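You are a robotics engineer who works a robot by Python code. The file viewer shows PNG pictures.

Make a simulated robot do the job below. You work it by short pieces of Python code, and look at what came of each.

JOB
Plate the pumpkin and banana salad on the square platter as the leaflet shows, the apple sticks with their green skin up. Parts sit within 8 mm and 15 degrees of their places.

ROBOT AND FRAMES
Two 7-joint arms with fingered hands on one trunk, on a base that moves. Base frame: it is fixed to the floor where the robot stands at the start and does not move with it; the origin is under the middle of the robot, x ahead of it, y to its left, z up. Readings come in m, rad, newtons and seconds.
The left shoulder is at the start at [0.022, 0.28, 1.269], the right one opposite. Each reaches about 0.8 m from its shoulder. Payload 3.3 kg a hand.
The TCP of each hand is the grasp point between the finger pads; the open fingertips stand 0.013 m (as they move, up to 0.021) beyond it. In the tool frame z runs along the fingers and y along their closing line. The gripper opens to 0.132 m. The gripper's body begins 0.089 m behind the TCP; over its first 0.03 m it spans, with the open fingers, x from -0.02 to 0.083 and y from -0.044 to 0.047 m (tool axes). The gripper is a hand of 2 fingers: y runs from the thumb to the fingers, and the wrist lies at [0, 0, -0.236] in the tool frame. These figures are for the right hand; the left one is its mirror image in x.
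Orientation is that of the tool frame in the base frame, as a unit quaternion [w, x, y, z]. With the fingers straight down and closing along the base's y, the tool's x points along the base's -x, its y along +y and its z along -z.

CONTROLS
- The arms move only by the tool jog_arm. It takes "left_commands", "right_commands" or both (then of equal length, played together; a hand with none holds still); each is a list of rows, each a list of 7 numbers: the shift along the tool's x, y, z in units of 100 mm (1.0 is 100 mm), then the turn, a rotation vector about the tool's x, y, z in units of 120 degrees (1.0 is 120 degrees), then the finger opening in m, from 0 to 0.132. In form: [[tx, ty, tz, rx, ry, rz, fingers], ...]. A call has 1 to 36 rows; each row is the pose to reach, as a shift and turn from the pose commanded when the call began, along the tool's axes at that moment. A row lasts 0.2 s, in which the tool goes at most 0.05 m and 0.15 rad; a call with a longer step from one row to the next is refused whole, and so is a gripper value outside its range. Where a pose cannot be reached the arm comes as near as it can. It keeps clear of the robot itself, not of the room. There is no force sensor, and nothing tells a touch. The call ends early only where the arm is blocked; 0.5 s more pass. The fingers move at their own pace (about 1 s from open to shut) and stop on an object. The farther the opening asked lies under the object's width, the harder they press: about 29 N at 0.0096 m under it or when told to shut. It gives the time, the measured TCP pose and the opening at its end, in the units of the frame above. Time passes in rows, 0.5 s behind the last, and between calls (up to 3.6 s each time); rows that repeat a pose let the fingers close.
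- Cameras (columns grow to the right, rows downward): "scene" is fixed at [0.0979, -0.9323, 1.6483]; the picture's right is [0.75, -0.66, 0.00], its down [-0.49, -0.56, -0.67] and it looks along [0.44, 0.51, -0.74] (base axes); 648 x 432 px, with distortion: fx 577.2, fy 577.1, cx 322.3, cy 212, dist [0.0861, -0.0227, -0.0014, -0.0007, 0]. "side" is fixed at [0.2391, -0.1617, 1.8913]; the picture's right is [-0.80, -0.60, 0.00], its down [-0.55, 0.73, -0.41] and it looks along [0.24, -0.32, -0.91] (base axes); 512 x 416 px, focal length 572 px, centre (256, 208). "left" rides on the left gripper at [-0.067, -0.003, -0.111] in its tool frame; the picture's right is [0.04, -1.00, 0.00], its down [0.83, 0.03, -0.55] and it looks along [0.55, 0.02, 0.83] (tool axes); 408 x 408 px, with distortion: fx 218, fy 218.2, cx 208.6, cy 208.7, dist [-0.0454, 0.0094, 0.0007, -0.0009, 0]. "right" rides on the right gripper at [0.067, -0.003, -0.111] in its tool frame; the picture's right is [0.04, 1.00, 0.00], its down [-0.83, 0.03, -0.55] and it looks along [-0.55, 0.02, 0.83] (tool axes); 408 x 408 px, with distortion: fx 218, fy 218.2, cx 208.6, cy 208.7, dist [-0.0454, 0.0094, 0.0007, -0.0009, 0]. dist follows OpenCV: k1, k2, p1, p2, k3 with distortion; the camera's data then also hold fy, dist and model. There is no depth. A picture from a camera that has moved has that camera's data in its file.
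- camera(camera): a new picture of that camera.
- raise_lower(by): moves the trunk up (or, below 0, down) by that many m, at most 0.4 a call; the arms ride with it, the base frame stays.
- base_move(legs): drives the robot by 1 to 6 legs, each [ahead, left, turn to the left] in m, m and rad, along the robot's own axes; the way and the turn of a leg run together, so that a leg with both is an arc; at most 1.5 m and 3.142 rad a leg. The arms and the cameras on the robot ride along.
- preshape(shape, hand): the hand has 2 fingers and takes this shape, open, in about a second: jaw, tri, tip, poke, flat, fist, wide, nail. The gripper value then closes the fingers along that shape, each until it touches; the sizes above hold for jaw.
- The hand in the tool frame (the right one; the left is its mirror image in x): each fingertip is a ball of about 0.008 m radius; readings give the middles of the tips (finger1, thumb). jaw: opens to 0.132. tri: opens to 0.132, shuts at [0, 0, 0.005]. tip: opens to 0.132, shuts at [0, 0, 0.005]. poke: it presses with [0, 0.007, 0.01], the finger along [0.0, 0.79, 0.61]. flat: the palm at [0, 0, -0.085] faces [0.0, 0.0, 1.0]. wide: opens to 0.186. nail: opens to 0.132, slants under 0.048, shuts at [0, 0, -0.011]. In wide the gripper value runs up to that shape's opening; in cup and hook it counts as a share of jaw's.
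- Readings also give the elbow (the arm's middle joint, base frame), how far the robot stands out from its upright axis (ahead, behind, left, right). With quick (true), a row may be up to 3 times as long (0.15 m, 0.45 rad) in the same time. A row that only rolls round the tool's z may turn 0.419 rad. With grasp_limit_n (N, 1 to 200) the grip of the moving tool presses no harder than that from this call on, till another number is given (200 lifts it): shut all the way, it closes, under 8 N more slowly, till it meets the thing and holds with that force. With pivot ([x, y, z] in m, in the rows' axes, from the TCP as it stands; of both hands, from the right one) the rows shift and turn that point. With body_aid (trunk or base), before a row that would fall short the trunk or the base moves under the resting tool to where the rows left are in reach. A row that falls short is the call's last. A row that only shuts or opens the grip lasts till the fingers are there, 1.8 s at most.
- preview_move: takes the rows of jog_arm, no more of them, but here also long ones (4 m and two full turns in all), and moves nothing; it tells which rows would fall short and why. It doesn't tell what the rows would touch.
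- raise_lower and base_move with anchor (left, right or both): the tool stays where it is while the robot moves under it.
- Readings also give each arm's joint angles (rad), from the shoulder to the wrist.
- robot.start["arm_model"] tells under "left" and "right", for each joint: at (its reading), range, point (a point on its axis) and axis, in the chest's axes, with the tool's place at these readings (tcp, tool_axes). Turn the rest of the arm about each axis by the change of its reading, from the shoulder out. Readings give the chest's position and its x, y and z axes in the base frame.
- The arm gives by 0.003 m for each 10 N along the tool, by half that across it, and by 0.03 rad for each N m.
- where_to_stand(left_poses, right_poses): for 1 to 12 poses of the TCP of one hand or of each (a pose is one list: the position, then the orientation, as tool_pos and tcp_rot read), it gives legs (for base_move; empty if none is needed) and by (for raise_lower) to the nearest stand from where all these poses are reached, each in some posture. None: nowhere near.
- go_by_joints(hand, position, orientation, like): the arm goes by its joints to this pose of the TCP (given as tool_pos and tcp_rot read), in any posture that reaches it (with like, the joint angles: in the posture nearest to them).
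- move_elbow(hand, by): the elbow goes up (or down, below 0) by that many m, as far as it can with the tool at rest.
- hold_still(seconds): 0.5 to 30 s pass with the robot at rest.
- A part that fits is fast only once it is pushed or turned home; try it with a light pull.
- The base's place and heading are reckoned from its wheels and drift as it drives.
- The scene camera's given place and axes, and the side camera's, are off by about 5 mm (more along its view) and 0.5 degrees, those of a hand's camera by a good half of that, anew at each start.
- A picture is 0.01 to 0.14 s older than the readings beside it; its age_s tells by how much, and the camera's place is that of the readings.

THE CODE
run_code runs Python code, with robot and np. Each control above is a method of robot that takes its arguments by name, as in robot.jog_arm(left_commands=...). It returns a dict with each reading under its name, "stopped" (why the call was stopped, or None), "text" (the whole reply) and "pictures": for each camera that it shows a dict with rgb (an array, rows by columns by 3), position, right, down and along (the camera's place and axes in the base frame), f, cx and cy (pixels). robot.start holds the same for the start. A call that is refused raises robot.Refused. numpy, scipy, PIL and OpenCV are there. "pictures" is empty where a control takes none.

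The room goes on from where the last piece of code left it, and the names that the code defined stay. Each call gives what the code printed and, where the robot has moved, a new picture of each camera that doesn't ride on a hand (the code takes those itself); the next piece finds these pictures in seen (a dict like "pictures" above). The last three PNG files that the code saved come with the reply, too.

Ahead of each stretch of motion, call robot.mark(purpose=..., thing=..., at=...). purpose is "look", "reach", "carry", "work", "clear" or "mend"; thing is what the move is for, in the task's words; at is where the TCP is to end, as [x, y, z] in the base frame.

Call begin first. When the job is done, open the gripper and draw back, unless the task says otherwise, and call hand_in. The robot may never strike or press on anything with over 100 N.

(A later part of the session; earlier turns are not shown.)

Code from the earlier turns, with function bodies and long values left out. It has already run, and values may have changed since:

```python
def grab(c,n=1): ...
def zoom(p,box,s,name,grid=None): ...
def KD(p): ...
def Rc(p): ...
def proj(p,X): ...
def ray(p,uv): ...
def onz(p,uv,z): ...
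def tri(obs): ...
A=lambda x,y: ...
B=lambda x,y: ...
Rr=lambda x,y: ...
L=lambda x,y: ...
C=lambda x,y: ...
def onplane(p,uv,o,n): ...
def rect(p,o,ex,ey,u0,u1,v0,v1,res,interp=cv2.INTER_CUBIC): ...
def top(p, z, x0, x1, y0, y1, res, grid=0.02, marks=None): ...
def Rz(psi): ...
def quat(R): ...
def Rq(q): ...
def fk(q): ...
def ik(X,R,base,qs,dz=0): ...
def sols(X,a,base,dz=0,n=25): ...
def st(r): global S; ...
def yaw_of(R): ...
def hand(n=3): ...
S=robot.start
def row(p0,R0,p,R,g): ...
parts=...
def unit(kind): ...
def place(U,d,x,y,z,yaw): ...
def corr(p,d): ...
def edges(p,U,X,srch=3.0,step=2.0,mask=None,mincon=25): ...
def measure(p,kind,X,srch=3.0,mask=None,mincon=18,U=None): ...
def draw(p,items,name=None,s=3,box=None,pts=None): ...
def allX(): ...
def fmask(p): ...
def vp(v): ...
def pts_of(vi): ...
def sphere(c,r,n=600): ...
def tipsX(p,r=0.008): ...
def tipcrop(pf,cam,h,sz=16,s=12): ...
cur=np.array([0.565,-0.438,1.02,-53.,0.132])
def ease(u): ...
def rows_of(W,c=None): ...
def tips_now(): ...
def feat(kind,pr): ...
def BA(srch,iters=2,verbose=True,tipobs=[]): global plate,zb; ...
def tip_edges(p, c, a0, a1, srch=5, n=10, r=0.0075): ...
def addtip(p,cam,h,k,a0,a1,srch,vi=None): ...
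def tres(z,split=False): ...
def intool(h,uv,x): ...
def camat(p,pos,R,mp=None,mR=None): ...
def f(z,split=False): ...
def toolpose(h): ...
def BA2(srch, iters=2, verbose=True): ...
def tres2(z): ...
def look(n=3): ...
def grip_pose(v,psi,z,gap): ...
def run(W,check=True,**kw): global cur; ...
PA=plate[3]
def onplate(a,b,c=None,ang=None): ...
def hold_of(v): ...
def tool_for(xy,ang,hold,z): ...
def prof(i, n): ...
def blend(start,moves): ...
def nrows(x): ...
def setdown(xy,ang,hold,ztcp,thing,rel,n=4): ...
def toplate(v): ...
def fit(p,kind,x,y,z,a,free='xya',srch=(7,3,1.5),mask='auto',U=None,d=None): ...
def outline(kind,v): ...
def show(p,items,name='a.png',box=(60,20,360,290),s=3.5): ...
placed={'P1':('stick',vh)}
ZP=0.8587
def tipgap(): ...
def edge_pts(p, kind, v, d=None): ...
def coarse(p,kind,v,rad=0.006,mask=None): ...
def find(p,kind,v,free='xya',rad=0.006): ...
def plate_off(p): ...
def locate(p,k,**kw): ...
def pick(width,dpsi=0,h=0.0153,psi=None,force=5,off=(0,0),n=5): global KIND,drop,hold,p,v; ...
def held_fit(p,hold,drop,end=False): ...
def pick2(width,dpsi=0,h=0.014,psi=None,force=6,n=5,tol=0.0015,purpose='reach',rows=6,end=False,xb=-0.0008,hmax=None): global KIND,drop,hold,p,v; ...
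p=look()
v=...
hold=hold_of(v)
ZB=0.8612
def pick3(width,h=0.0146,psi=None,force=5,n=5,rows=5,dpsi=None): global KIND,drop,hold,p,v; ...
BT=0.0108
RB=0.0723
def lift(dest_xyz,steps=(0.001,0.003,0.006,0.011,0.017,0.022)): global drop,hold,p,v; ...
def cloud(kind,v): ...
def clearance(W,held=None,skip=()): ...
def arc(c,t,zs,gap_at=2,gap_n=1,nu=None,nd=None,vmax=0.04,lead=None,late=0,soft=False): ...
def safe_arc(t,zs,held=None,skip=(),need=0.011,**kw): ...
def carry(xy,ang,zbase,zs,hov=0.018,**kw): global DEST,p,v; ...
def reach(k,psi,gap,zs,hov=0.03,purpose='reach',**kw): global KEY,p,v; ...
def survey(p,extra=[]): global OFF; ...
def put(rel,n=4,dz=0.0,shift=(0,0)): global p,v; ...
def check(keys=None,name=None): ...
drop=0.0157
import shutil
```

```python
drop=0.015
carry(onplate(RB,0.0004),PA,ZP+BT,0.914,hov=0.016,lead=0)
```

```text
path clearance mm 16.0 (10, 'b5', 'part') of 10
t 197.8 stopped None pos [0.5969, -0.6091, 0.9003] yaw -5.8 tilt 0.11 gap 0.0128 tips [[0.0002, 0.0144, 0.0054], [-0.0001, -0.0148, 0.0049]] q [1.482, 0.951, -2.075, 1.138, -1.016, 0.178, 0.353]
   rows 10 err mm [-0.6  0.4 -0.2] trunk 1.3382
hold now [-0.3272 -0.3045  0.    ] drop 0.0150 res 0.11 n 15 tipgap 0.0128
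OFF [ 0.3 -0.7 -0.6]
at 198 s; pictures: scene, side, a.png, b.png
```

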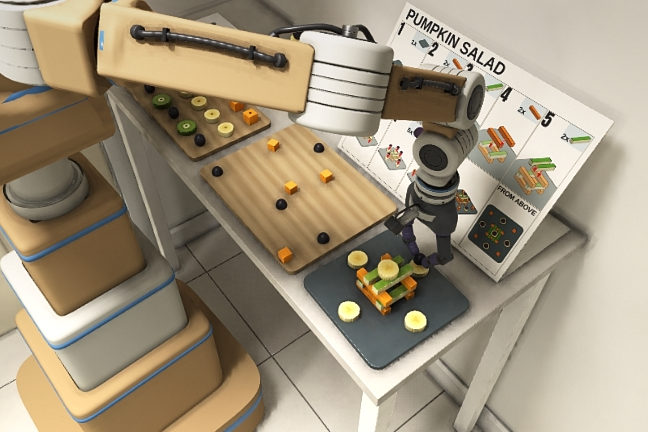

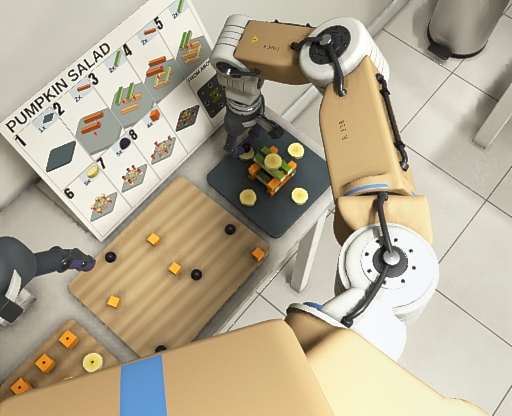

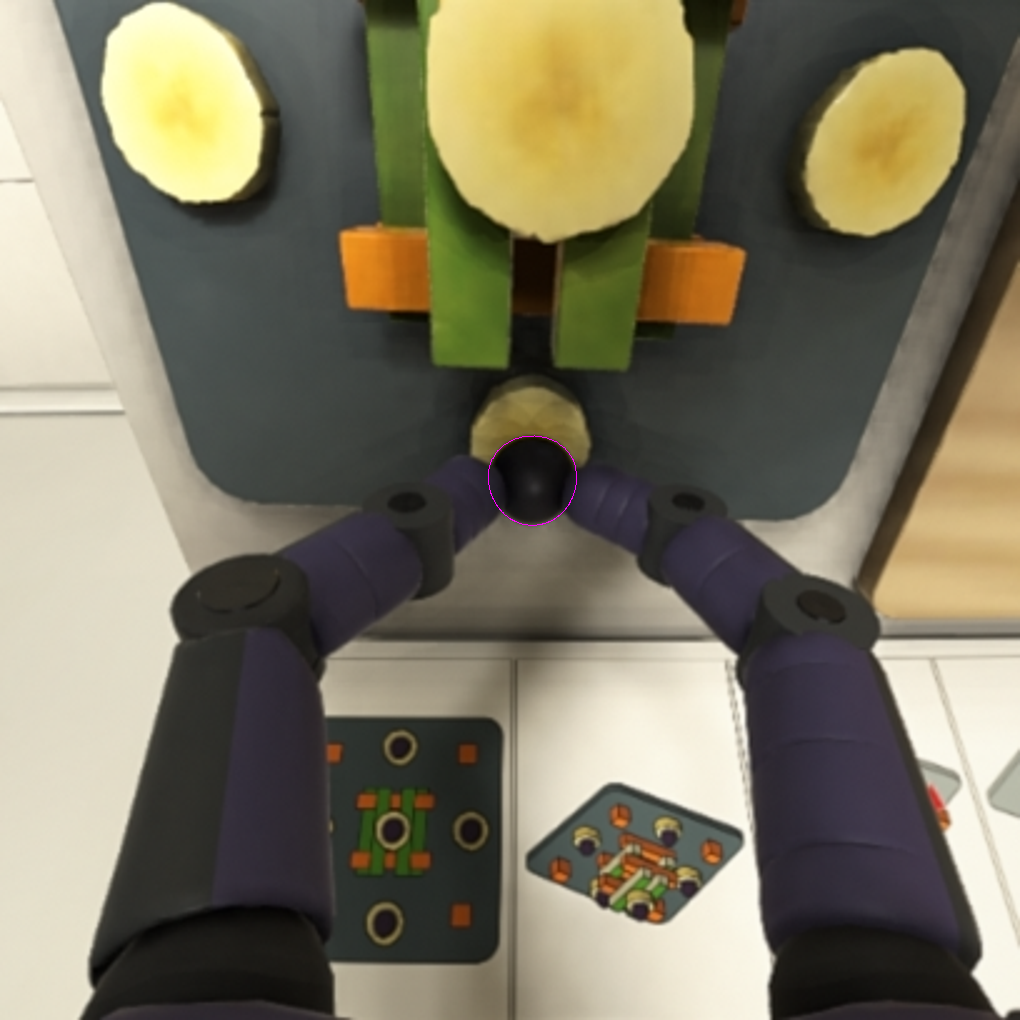

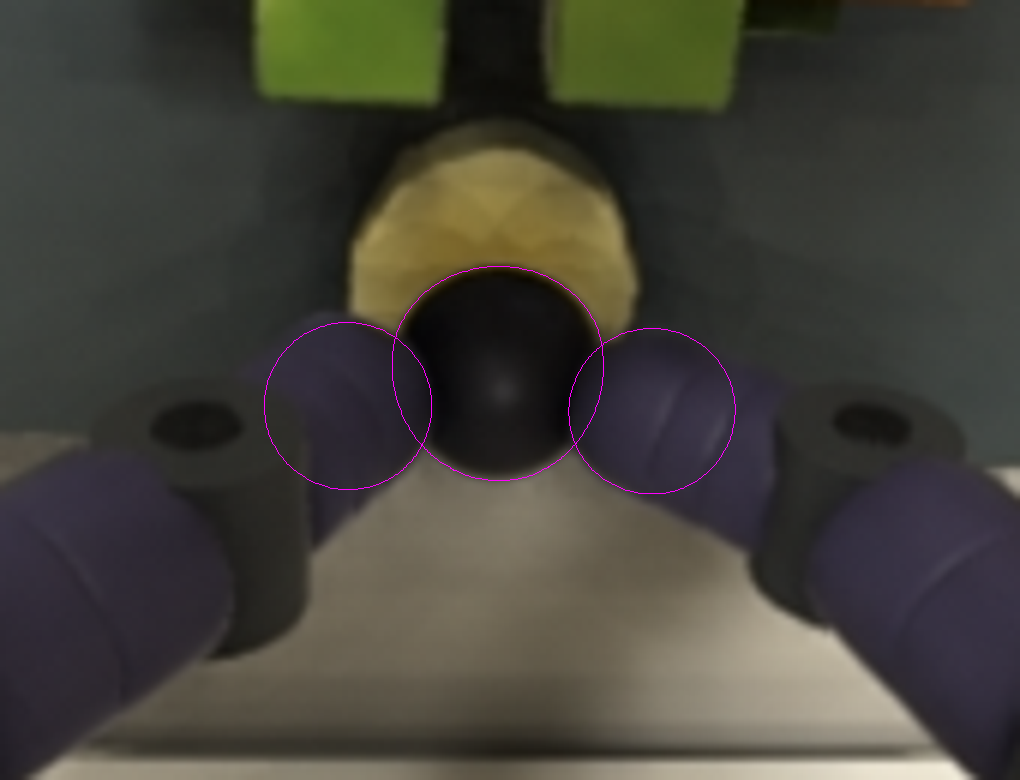

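```python
put(0.034,dz=0.0006)
reach('g3',PA,0.034,0.935)
check(['b5','g4'])
```

```text
correction mm [  0.3  -0.4 -16.1] 0.0
t 198.9 stopped None pos [0.5968, -0.6091, 0.8854] yaw -5.8 tilt 0.11 gap 0.0124 tips [[0.0002, 0.0144, 0.0054], [-0.0001, -0.0148, 0.0049]] q [1.435, 0.932, -2.073, 1.098, -0.977, 0.183, 0.347]
   rows 4 err mm [-1.   0.8  1. ] trunk 1.3382
t 200.3 stopped None pos [0.5969, -0.6091, 0.8852] yaw -5.8 tilt 0.11 gap 0.0353 tips [[-0.0009, 0.0257, 0.005], [0.0002, -0.0273, 0.0053]] q [1.435, 0.932, -2.073, 1.098, -0.976, 0.183, 0.347]
   rows 1 err mm [-0.9  0.8  0.8] trunk 1.3382
tipgap 0.0368
OFF [ 0.7 -0.9 -1.1]
placed [72.8  0.8 10.8  0. ] 0.33 55
path clearance mm 5.5 (1, 'b5', 'hand') of 10
t 202.7 stopped None pos [0.5197, -0.4575, 0.9076] yaw -5.8 tilt 0.11 gap 0.033 tips [[-0.0004, 0.0255, 0.0049], [-0.0006, -0.0252, 0.0049]] q [1.51, 0.974, -2.044, 1.913, -1.082, -0.209, 0.997]
   rows 10 err mm [-0.9  0.2  1.4] trunk 1.3375
[ 0.0001  0.0248  0.0052  0.0001 -0.0254  0.0052]
g3 at [ 0.5213 -0.4588  0.8612  2.2882] moved mm [ 0.7 -0.4] deg 0.0 res 0.07 n 47
   with z free [ 0.5212 -0.4588  0.8614  2.2882] 0.06
b5  scene [72.7  1.3  0. ] (0.21,22)  side [72.6  0.1  0. ] (0.28,13)
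g4  scene [71.5  0.9  0. ] (0.14,21)  side [67.6 -5.9  0. ] (0.63,9)
at 203 s; pictures: scene, side, c.png, a.png
```

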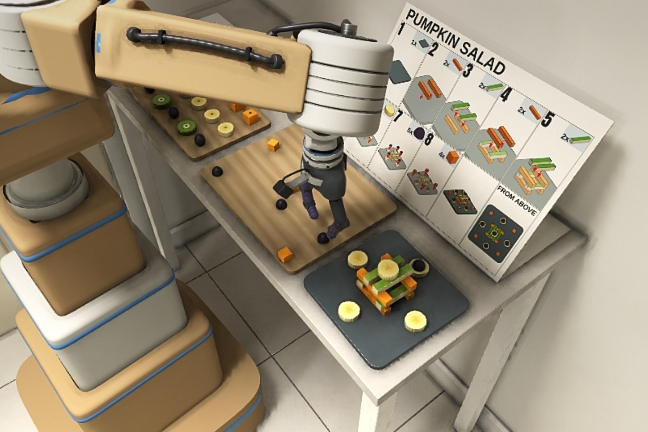

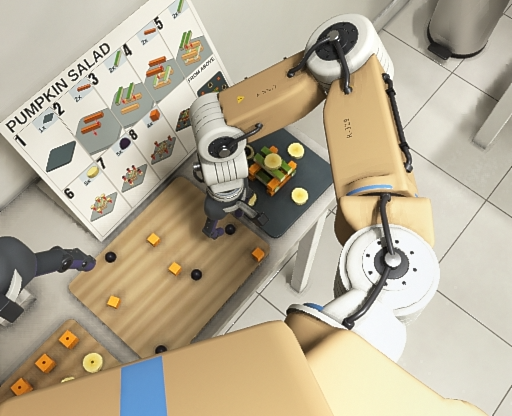

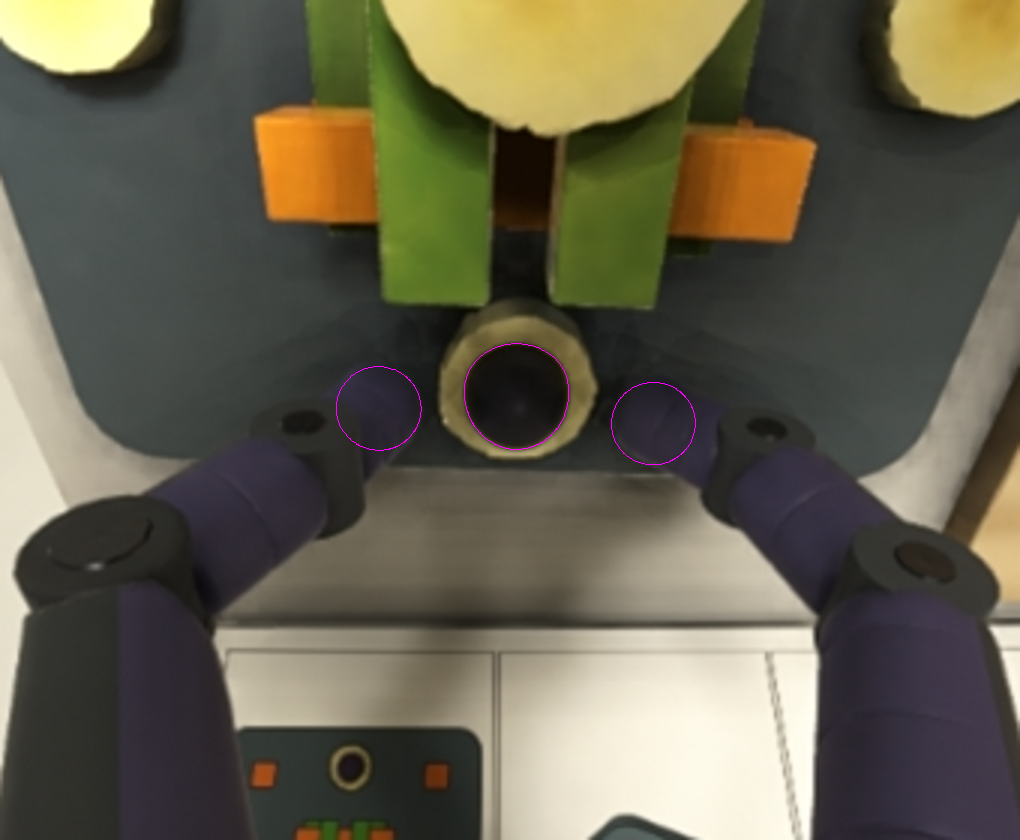

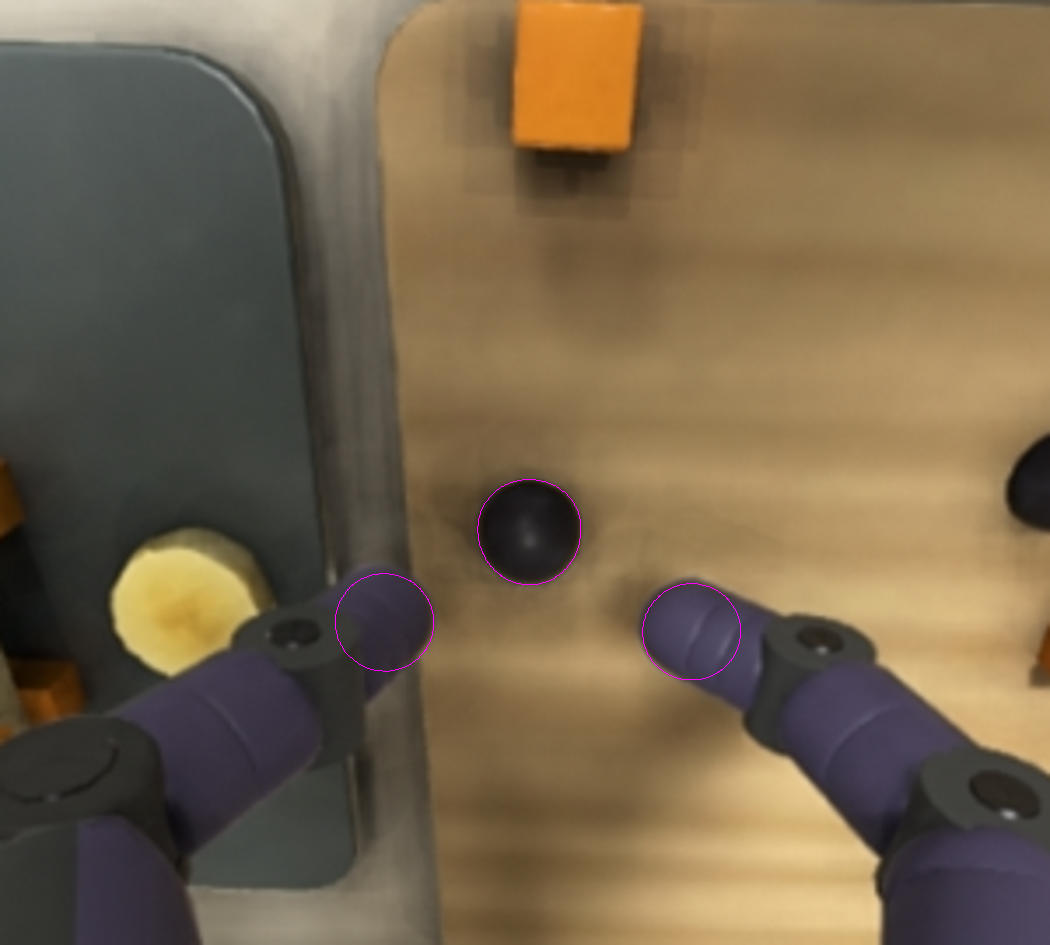

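```python
TOWER=('P1','P2','P3','P4','A1','A2','A3','A4','b2')
def safe_arc(t,zs,held=None,skip=(),need=0.011,**kw):
    out=[];others=[k for k in list(placed)+list(parts) if k not in TOWER]
    for late,dl in((0,0),(1,0),(0,1),(1,1),(2,0),(2,1),(2,2),(3,2),(3,3)):
        k2=dict(kw)
        if dl: k2['lead']=(kw.get('lead') if kw.get('lead') is not None else 2)+dl
        W=arc(cur,t,max(zs,t[2]),late=late,**k2);c=clearance(W,held,skip);ct=clearance(W,held,others)
        sc=min(c[0]-need,ct[0]-0.012);out.append((sc,c,ct,W))
        if sc>=0: break
    best=max(a[0] for a in out);sc,c,ct,W=[a for a in out if a[0]>=min(0,best-0.0007)][0]
    print('path clearance mm %.1f'%(c[0]*1000),c[1:],'stack %.1f'%(ct[0]*1000),ct[1:],'of',len(W));assert c[0]>0.003
    return W
pick3(0.019,h=0.014,force=4,rows=6)
assert 0.011<tipgap()<0.018 and abs(hold[0])<0.003
drop=0.015
carry(onplate(-RB,0.0002),PA,ZP+BT,0.92,hov=0.016,soft=True)
```

```text
t 205.9 stopped None pos [0.5215, -0.4569, 0.8765] yaw -5.6 tilt 0.11 gap 0.0132 tips [[0.0, 0.0079, 0.0056], [0.0006, -0.0217, 0.0049]] q [1.421, 0.939, -2.053, 1.817, -0.995, -0.232, 0.932]
   rows 11 err mm [0.1 1.2 2. ] trunk 1.3358
hold [ 2.5688 -7.5874  0.    ] drop 0.0145 (by size 0.0143) res 0.03 n 17 tipgap 0.0137 [ 0.0002  0.0081  0.0045  0.0002 -0.022   0.0045]
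path clearance mm 16.0 (11, 'b4', 'part') stack 16.1 (8, 'A2', 'hand') of 11
t 208.6 stopped None pos [0.4556, -0.59, 0.9019] yaw -5.7 tilt 0.11 gap 0.0134 tips [[0.0, 0.0079, 0.0056], [0.0002, -0.0217, 0.004]] q [1.48, 1.408, -2.07, 1.84, -1.0, -0.168, 0.489]
   rows 11 err mm [-1.5 -1.3  1.4] trunk 1.3402
hold now [ 2.3036 -6.9051  0.    ] drop 0.0150 res 0.08 n 20 tipgap 0.0128
OFF [ 1.3  0.5 -0.9]
at 209 s; pictures: scene, side, a.png, b.png
```

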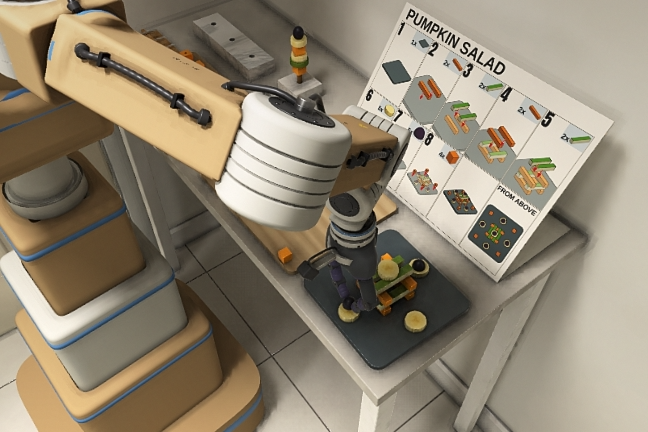

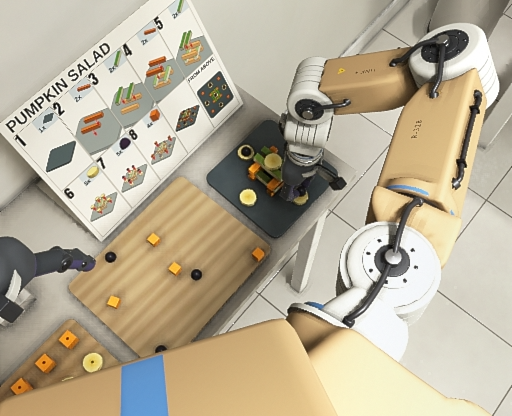

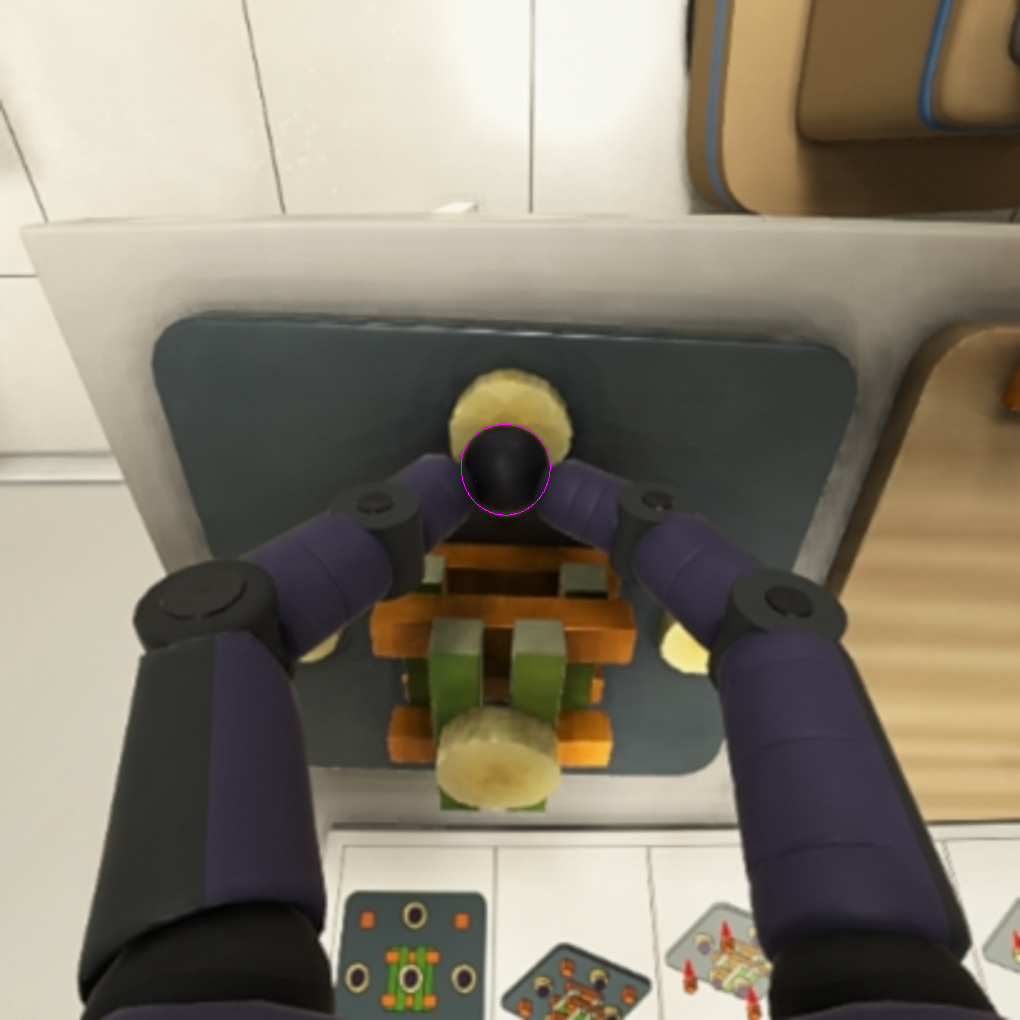

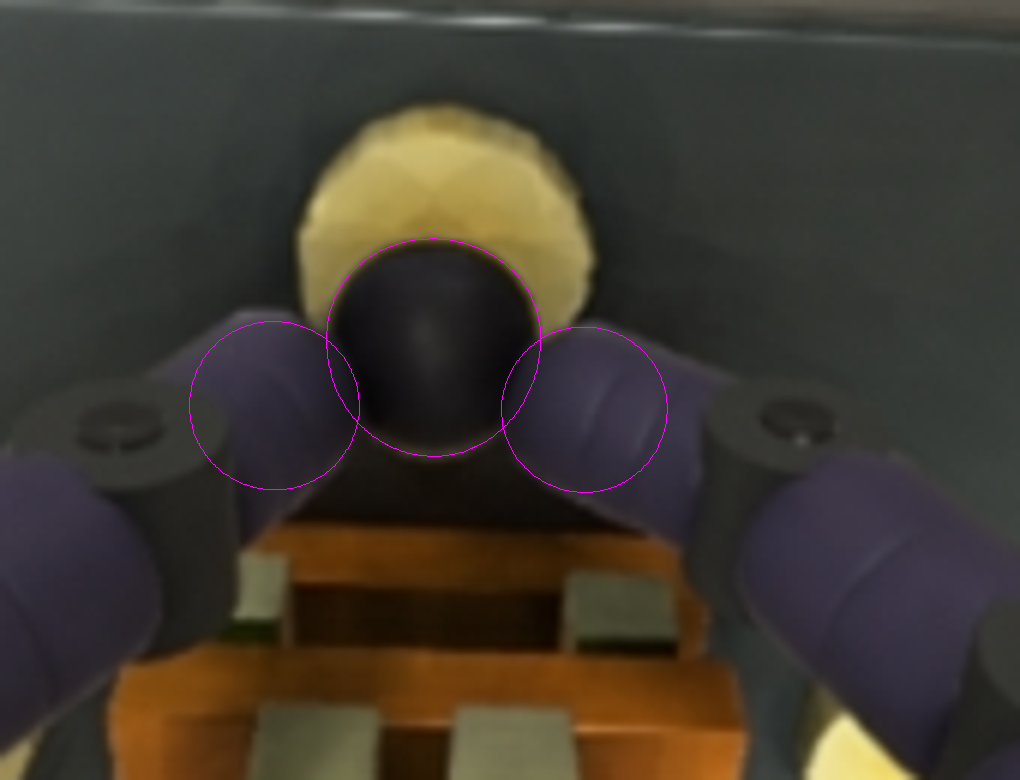

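```python
put(0.033,dz=0.0006)
reach('g2',62,0.034,0.925,gap_at=4)
check(['b4','g3'])
```

```text
correction mm [  0.9  -0.2 -16.9] 0.0
t 209.7 stopped None pos [0.4572, -0.5897, 0.8854] yaw -5.8 tilt 0.11 gap 0.0135 tips [[0.0, 0.0079, 0.0056], [0.0003, -0.0221, 0.0037]] q [1.426, 1.367, -2.086, 1.791, -0.929, -0.169, 0.478]
   rows 4 err mm [-0.8 -0.8  1.8] trunk 1.3403
t 211.1 stopped None pos [0.4578, -0.5902, 0.8848] yaw -5.8 tilt 0.11 gap 0.0489 tips [[-0.0002, 0.0326, 0.0047], [0.0005, -0.0319, 0.0053]] q [1.424, 1.367, -2.086, 1.792, -0.927, -0.171, 0.48]
   rows 1 err mm [-0.2 -1.3  1.2] trunk 1.3402
tipgap 0.0480
OFF [ 0.3  0.3 -0.7]
placed [-71.3   0.7  10.8   0. ] 0.24 57
path clearance mm 5.0 (1, 'b4', 'hand') stack 18.2 (5, 'A2', 'hand') of 15
t 214.5 stopped None pos [0.5118, -0.3482, 0.9055] yaw 62.0 tilt 0.23 gap 0.0338 tips [[-0.0003, 0.0238, 0.0045], [-0.0004, -0.0257, 0.0049]] q [1.494, 0.641, -2.051, 1.983, -1.101, -0.264, 0.216]
   rows 15 err mm [-2.6  0.1 -0.7] trunk 1.3391
[ 0.0005  0.0251  0.0052  0.0005 -0.0259  0.0052]
g2 at [ 0.517  -0.3495  0.8612  1.64  ] moved mm [ 2.  -0.8] deg 0.0 res 0.15 n 47
   with z free [ 0.5173 -0.3489  0.8597  1.64  ] 0.08
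b4  scene [-72.9   1.3   0. ] (0.13,26)  side [-73.8   0.5   0. ] (0.19,13)
g3  scene [-71.6   1.6   0. ] (0.06,22)  side [-68.2   7.8   0. ] (0.21,9)
at 215 s; pictures: scene, side, c.png, a.png
```

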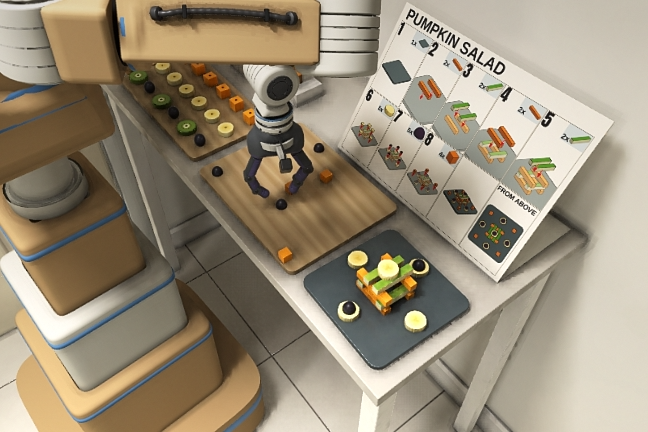

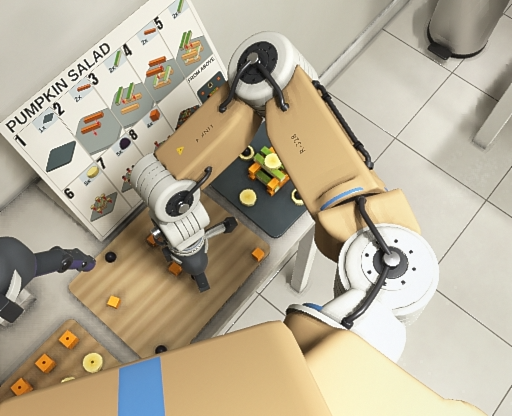

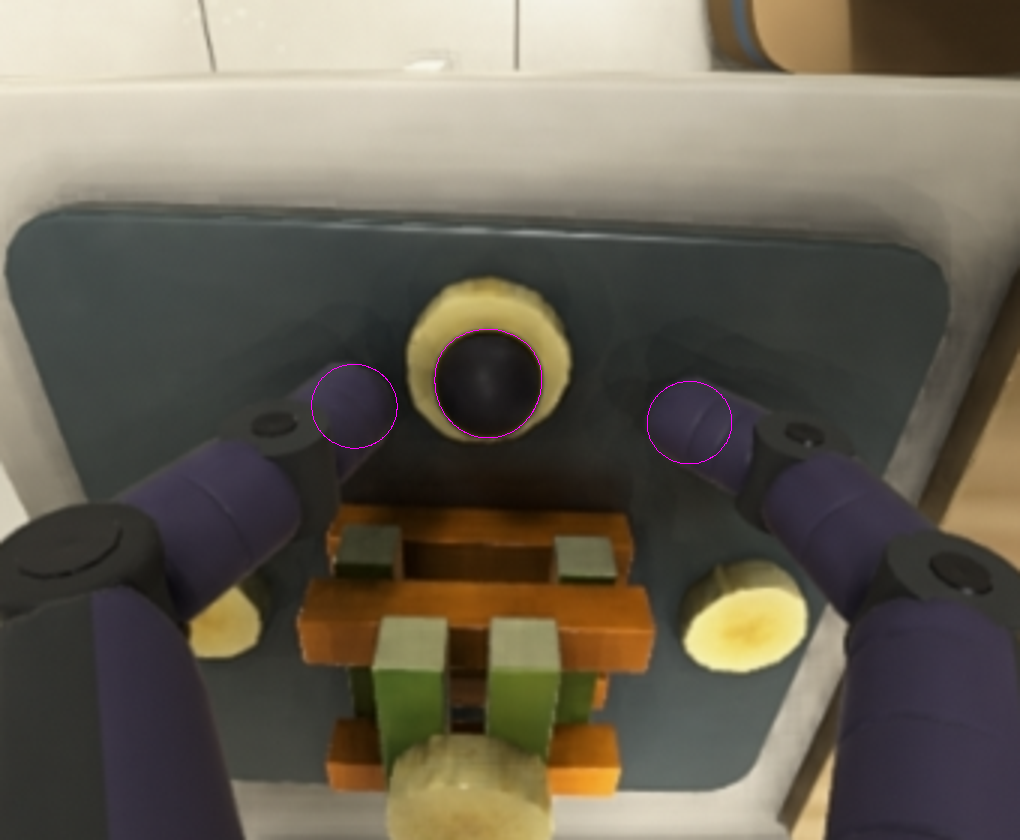

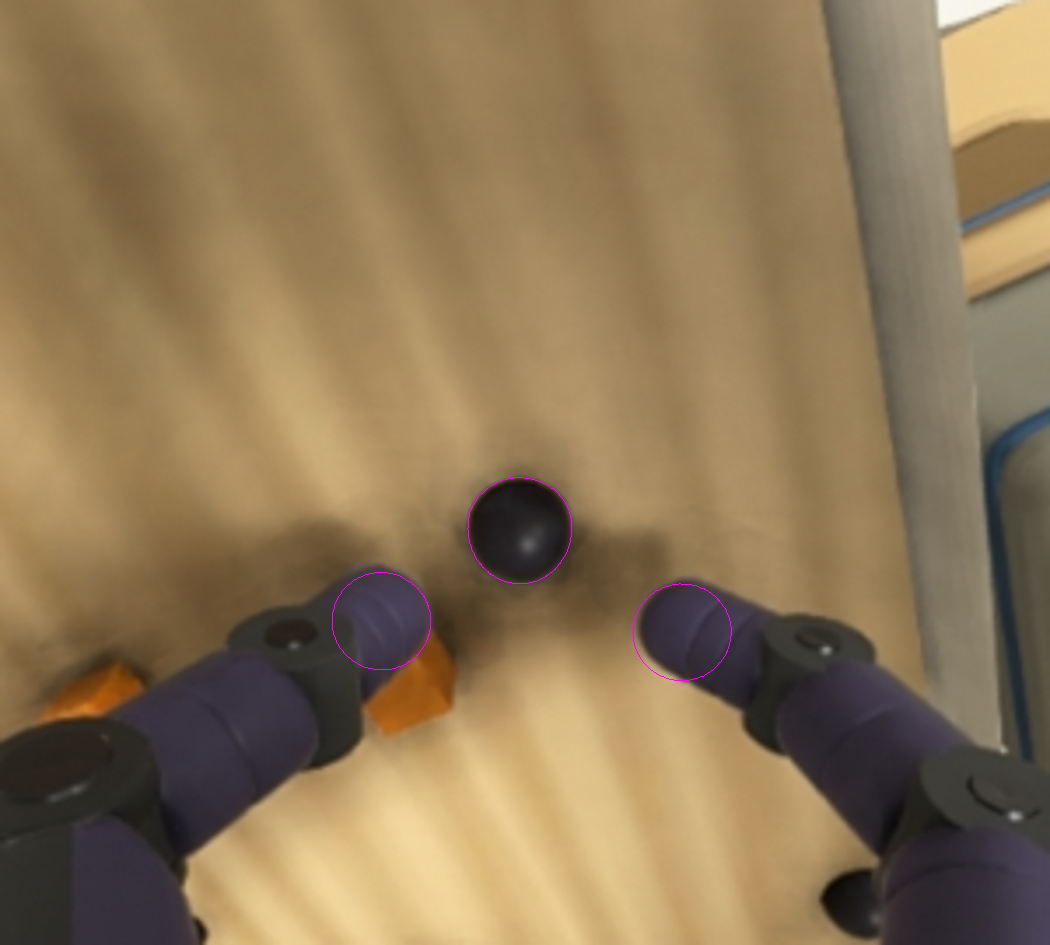

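```python
pick3(0.019,h=0.014,force=4,rows=6)
assert 0.011<tipgap()<0.018 and abs(hold[0])<0.003
drop=0.015
carry(onplate(0,-RB),PA+90,ZP+BT,0.954,hov=0.016,soft=True)
```

```text
t 217.5 stopped None pos [0.5168, -0.3496, 0.8782] yaw 61.8 tilt 0.26 gap 0.0115 tips [[0.0002, 0.0139, 0.0046], [-0.0007, -0.0146, 0.0046]] q [1.417, 0.621, -2.066, 1.89, -1.038, -0.302, 0.14]
   rows 11 err mm [ 0.4 -0.4  2.9] trunk 1.3391
hold [ 0.2261 -0.3084  0.    ] drop 0.0151 (by size 0.0161) res 0.15 n 16 tipgap 0.0127 [ 0.0004  0.0138  0.0053 -0.0004 -0.0152  0.0053]
path clearance mm 11.6 (1, 'C3', 'hand') stack 18.3 (14, 'b2', 'part') of 19
t 221.8 stopped None pos [0.5175, -0.6737, 0.9012] yaw 84.0 tilt 0.16 gap 0.01 tips [[-0.0002, 0.0132, 0.0043], [-0.0004, -0.0141, 0.0047]] q [1.524, 1.225, -2.159, 1.285, -0.949, 0.152, -1.351]
   rows 19 err mm [-0.7  1.4  0.7] trunk 1.3404
hold now [ 1.3333 -0.5154  0.    ] drop 0.0150 res 0.14 n 17 tipgap 0.0108
OFF [ 0.3 -1.9 -0.7]
at 222 s; pictures: scene, side, a.png, b.png
```

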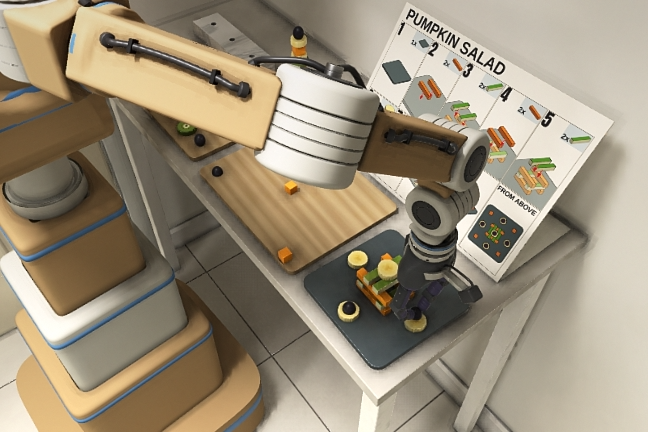

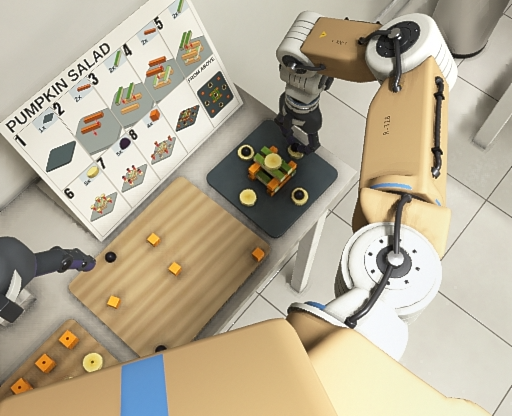

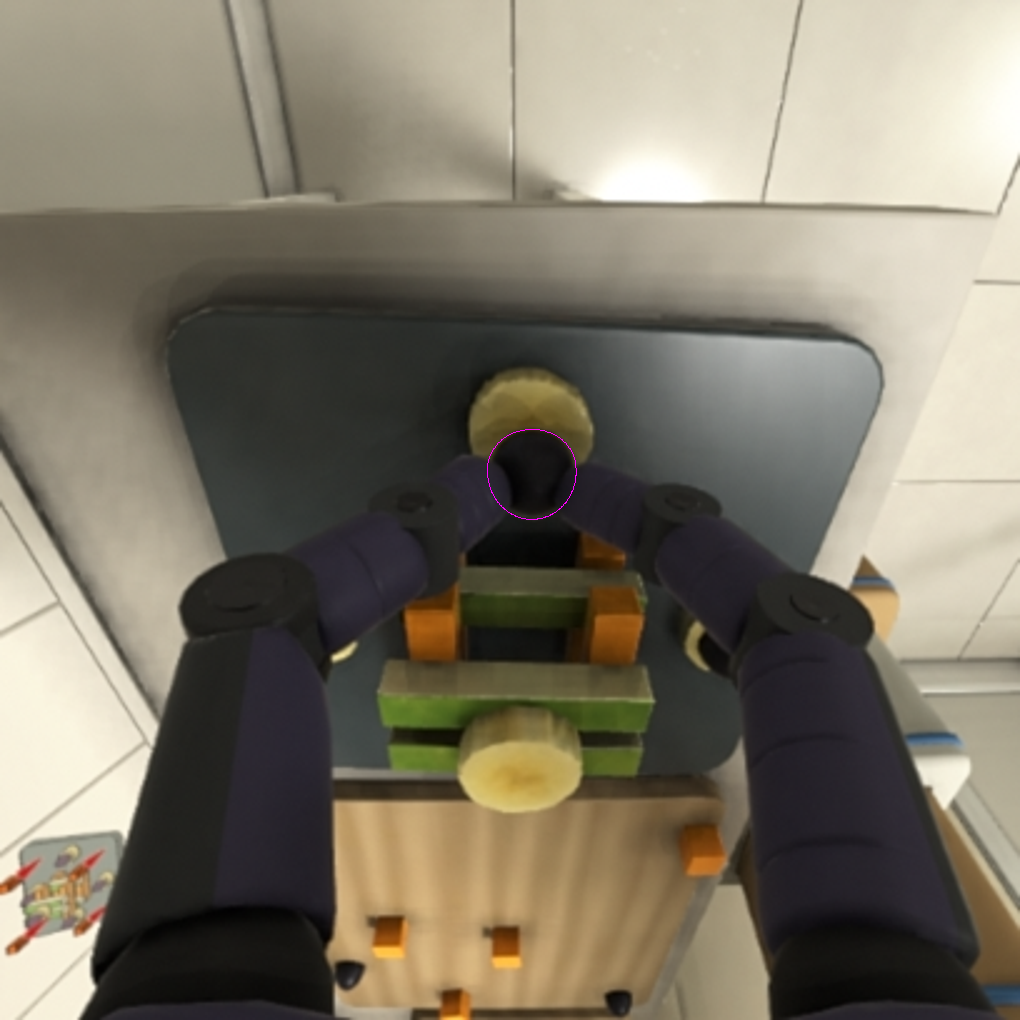

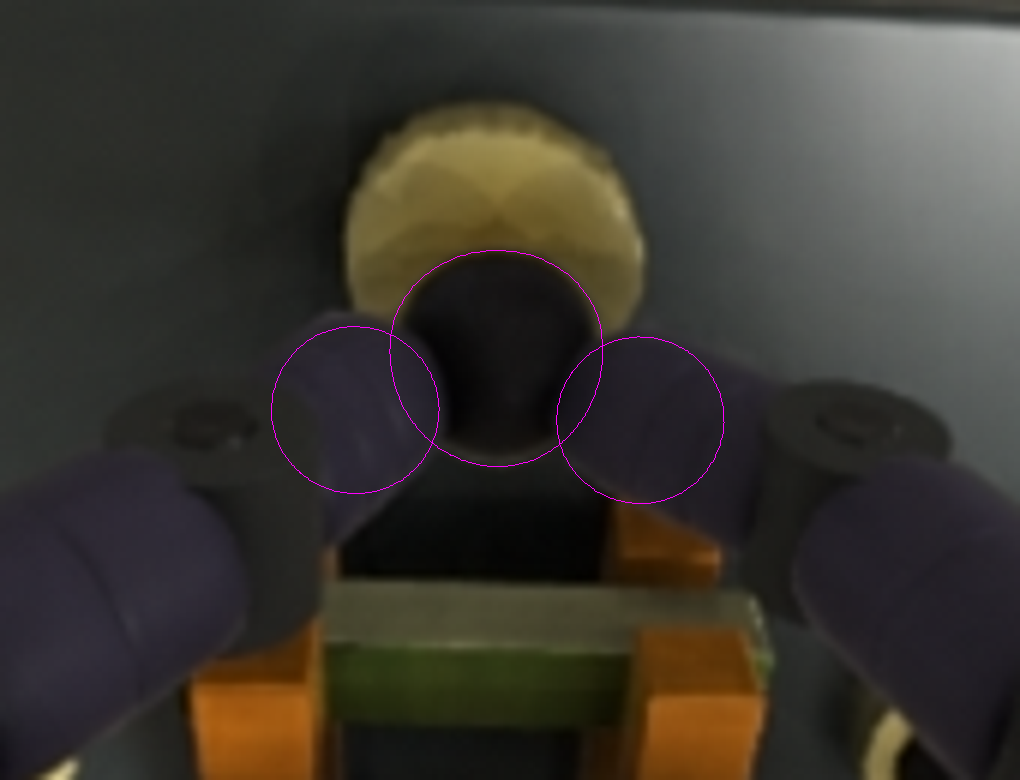

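```python
v,e,n_=fit(p,'grape',v[0],v[1],p['tcp'][2]-0.0178,v[3],free='xya',srch=(4,2,1.5));print(hold_of(v),e,n_)
put(0.034,dz=0.0002)
reach('g1',PA+90,0.034,0.955,nu=5)
check(['b3','g2','b2'])
```

```text
[ 0.0001 -0.0004  0.    ] 0.144100554107364 18
correction mm [  0.3  -2.  -14. ] 0.0
t 222.9 stopped None pos [0.5191, -0.6762, 0.8868] yaw 84.0 tilt 0.23 gap 0.0102 tips [[-0.0002, 0.0132, 0.0043], [0.0008, -0.0124, 0.0045]] q [1.456, 1.208, -2.115, 1.236, -0.927, 0.161, -1.372]
   rows 4 err mm [0.7 0.9 0.3] trunk 1.3379
t 224.1 stopped None pos [0.5184, -0.6762, 0.8857] yaw 84.0 tilt 0.11 gap 0.0351 tips [[-0.0004, 0.0255, 0.0049], [0.0001, -0.0254, 0.005]] q [1.45, 1.206, -2.117, 1.236, -0.923, 0.161, -1.37]
   rows 1 err mm [-0.   0.9 -0.8] trunk 1.3369
tipgap 0.0358
OFF [-0.1 -1.2 -0.2]
placed [ -2.5 -72.1  10.8  90. ] 0.38 48
path clearance mm 7.1 (1, 'b3', 'hand') stack 19.3 (7, 'b2', 'hand') of 21
t 229.2 stopped None pos [0.4754, -0.2008, 0.9078] yaw 84.0 tilt 0.11 gap 0.0339 tips [[0.0, 0.0245, 0.0049], [0.0001, -0.0254, 0.005]] q [1.482, 0.115, -2.039, 1.923, -1.147, -0.25, 0.311]
   rows 21 err mm [0.5 0.8 1.6] trunk 1.3386
[-0.0001  0.025   0.0052 -0.0002 -0.0262  0.0052]
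g1 at [ 0.4754 -0.2025  0.8612 -1.3474] moved mm [-0.2 -0.8] deg 0.0 res 0.09 n 47
   with z free [ 0.4754 -0.2022  0.8604 -1.3474] 0.08
b3  scene [ -0.9 -71.9  90. ] (0.13,30)  side [ -0.7 -73.4  90. ] (0.11,23)
g2  scene [ -2.3 -72.6  90. ] (0.09,23)  side [ -2.2 -73.8  90. ] (0.16,17)
b2  scene [0.3 0.8 0. ] (0.18,28)  side [ 0.8 -1.3  0. ] (0.14,12)
at 229 s; pictures: scene, side, c.png, a.png
```

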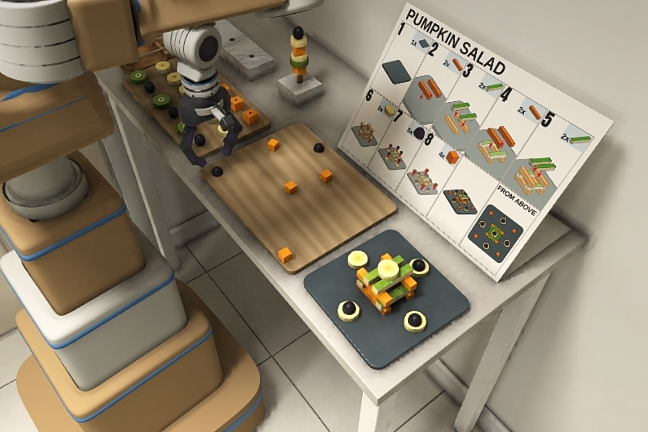

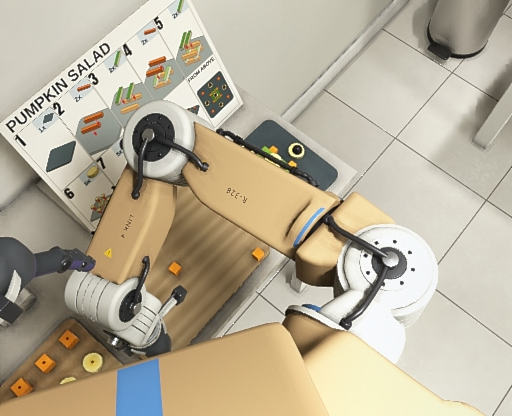

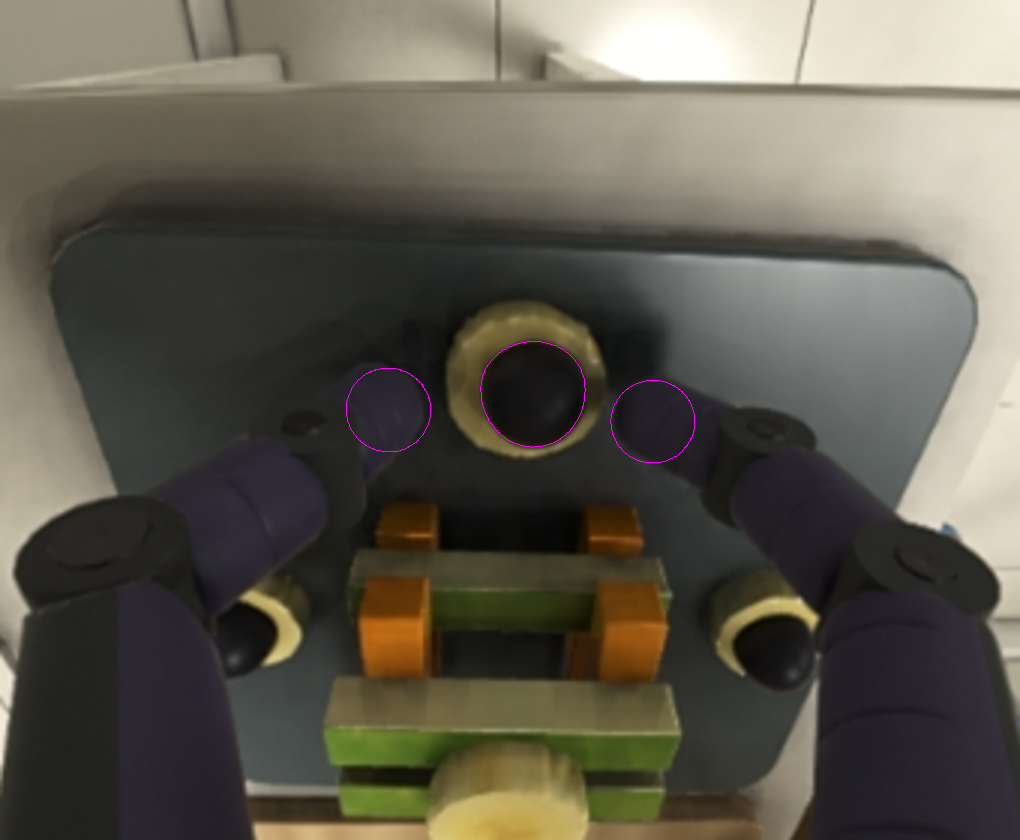

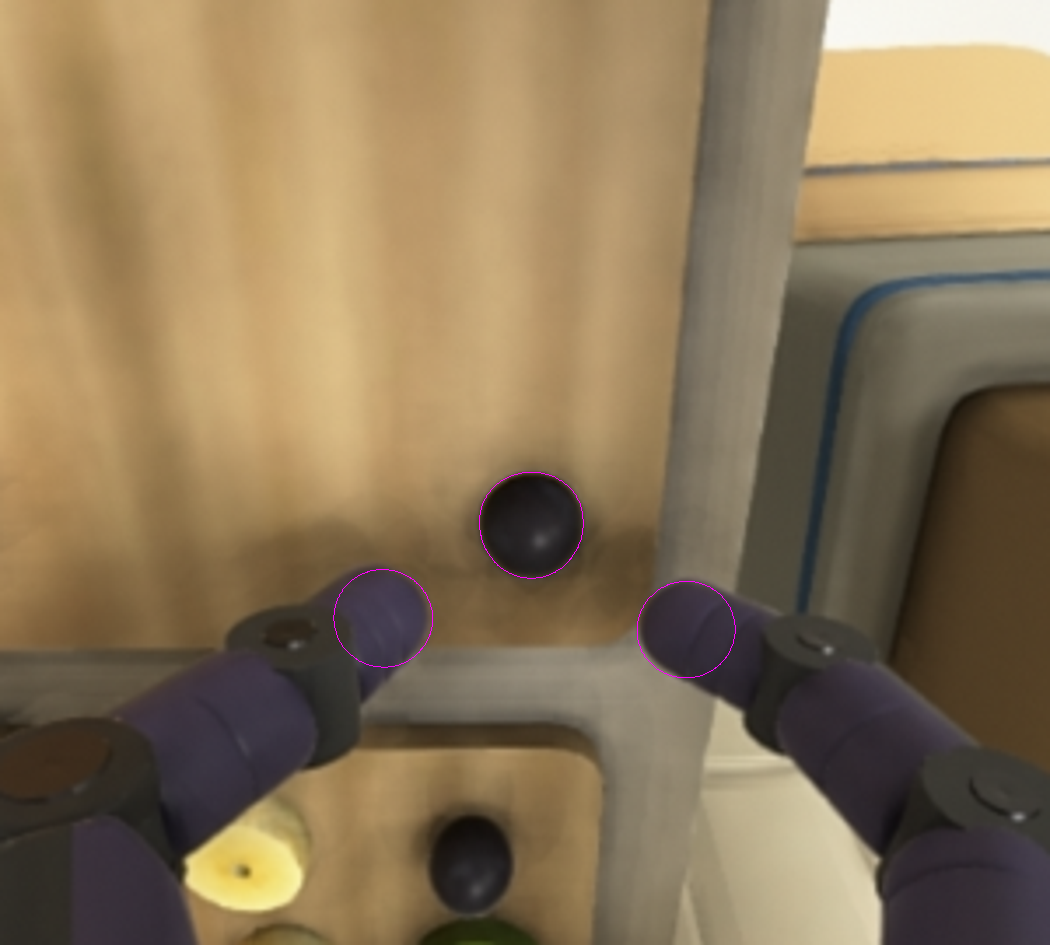

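```python
def hsize(h):
    vz,_,_=fit(p,parts[KEY][0],*v,free='xyza',srch=(1.5,1.5));return h+float(np.clip(vz[2]-ZB,-0.0015,0.001))
pick3(0.019,h=hsize(0.0138),force=3.5,rows=6)
print(S['right_fingertips'])
assert 0.0115<tipgap()<0.018 and abs(hold[0])<0.003
drop=0.015
carry(onplate(0.0002,RB),PA+90,ZP+BT,0.918,hov=0.016,soft=True)
```

```text
t 232.1 stopped None pos [0.474, -0.2005, 0.8755] yaw 84.0 tilt 0.23 gap 0.0169 tips [[-0.0003, 0.014, 0.0055], [0.0001, -0.0167, 0.004]] q [1.403, 0.105, -2.082, 1.836, -1.096, -0.302, 0.237]
   rows 11 err mm [-0.7  1.9  1.8] trunk 1.3386
hold [ 0.8641 -1.3057  0.    ] drop 0.0135 (by size 0.0141) res 0.08 n 17 tipgap 0.0147 [-0.0001  0.0138  0.0047 -0.0002 -0.0173  0.0037]
[[-0.0003, 0.014, 0.0055], [0.0001, -0.0167, 0.004]]
path clearance mm 16.0 (17, 'b1', 'part') stack 26.5 (17, 'P3', 'hand') of 17
t 236.1 stopped None pos [0.5306, -0.5307, 0.9022] yaw 84.0 tilt 0.16 gap 0.0 tips [[-0.0004, 0.0054, 0.005], [0.0002, -0.0074, 0.0048]] q [1.552, 1.087, -2.128, 1.721, -0.998, -0.093, -0.857]
   rows 17 err mm [-1.3 -0.2  1.7] trunk 1.3376
hold now [ 0.8641 -1.3057  0.    ] drop 0.0150 res 9.00 n 0 tipgap -0.0034
OFF [ 0.5 -0.6 -1. ]
at 236 s; pictures: scene, side, a.png, b.png
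```

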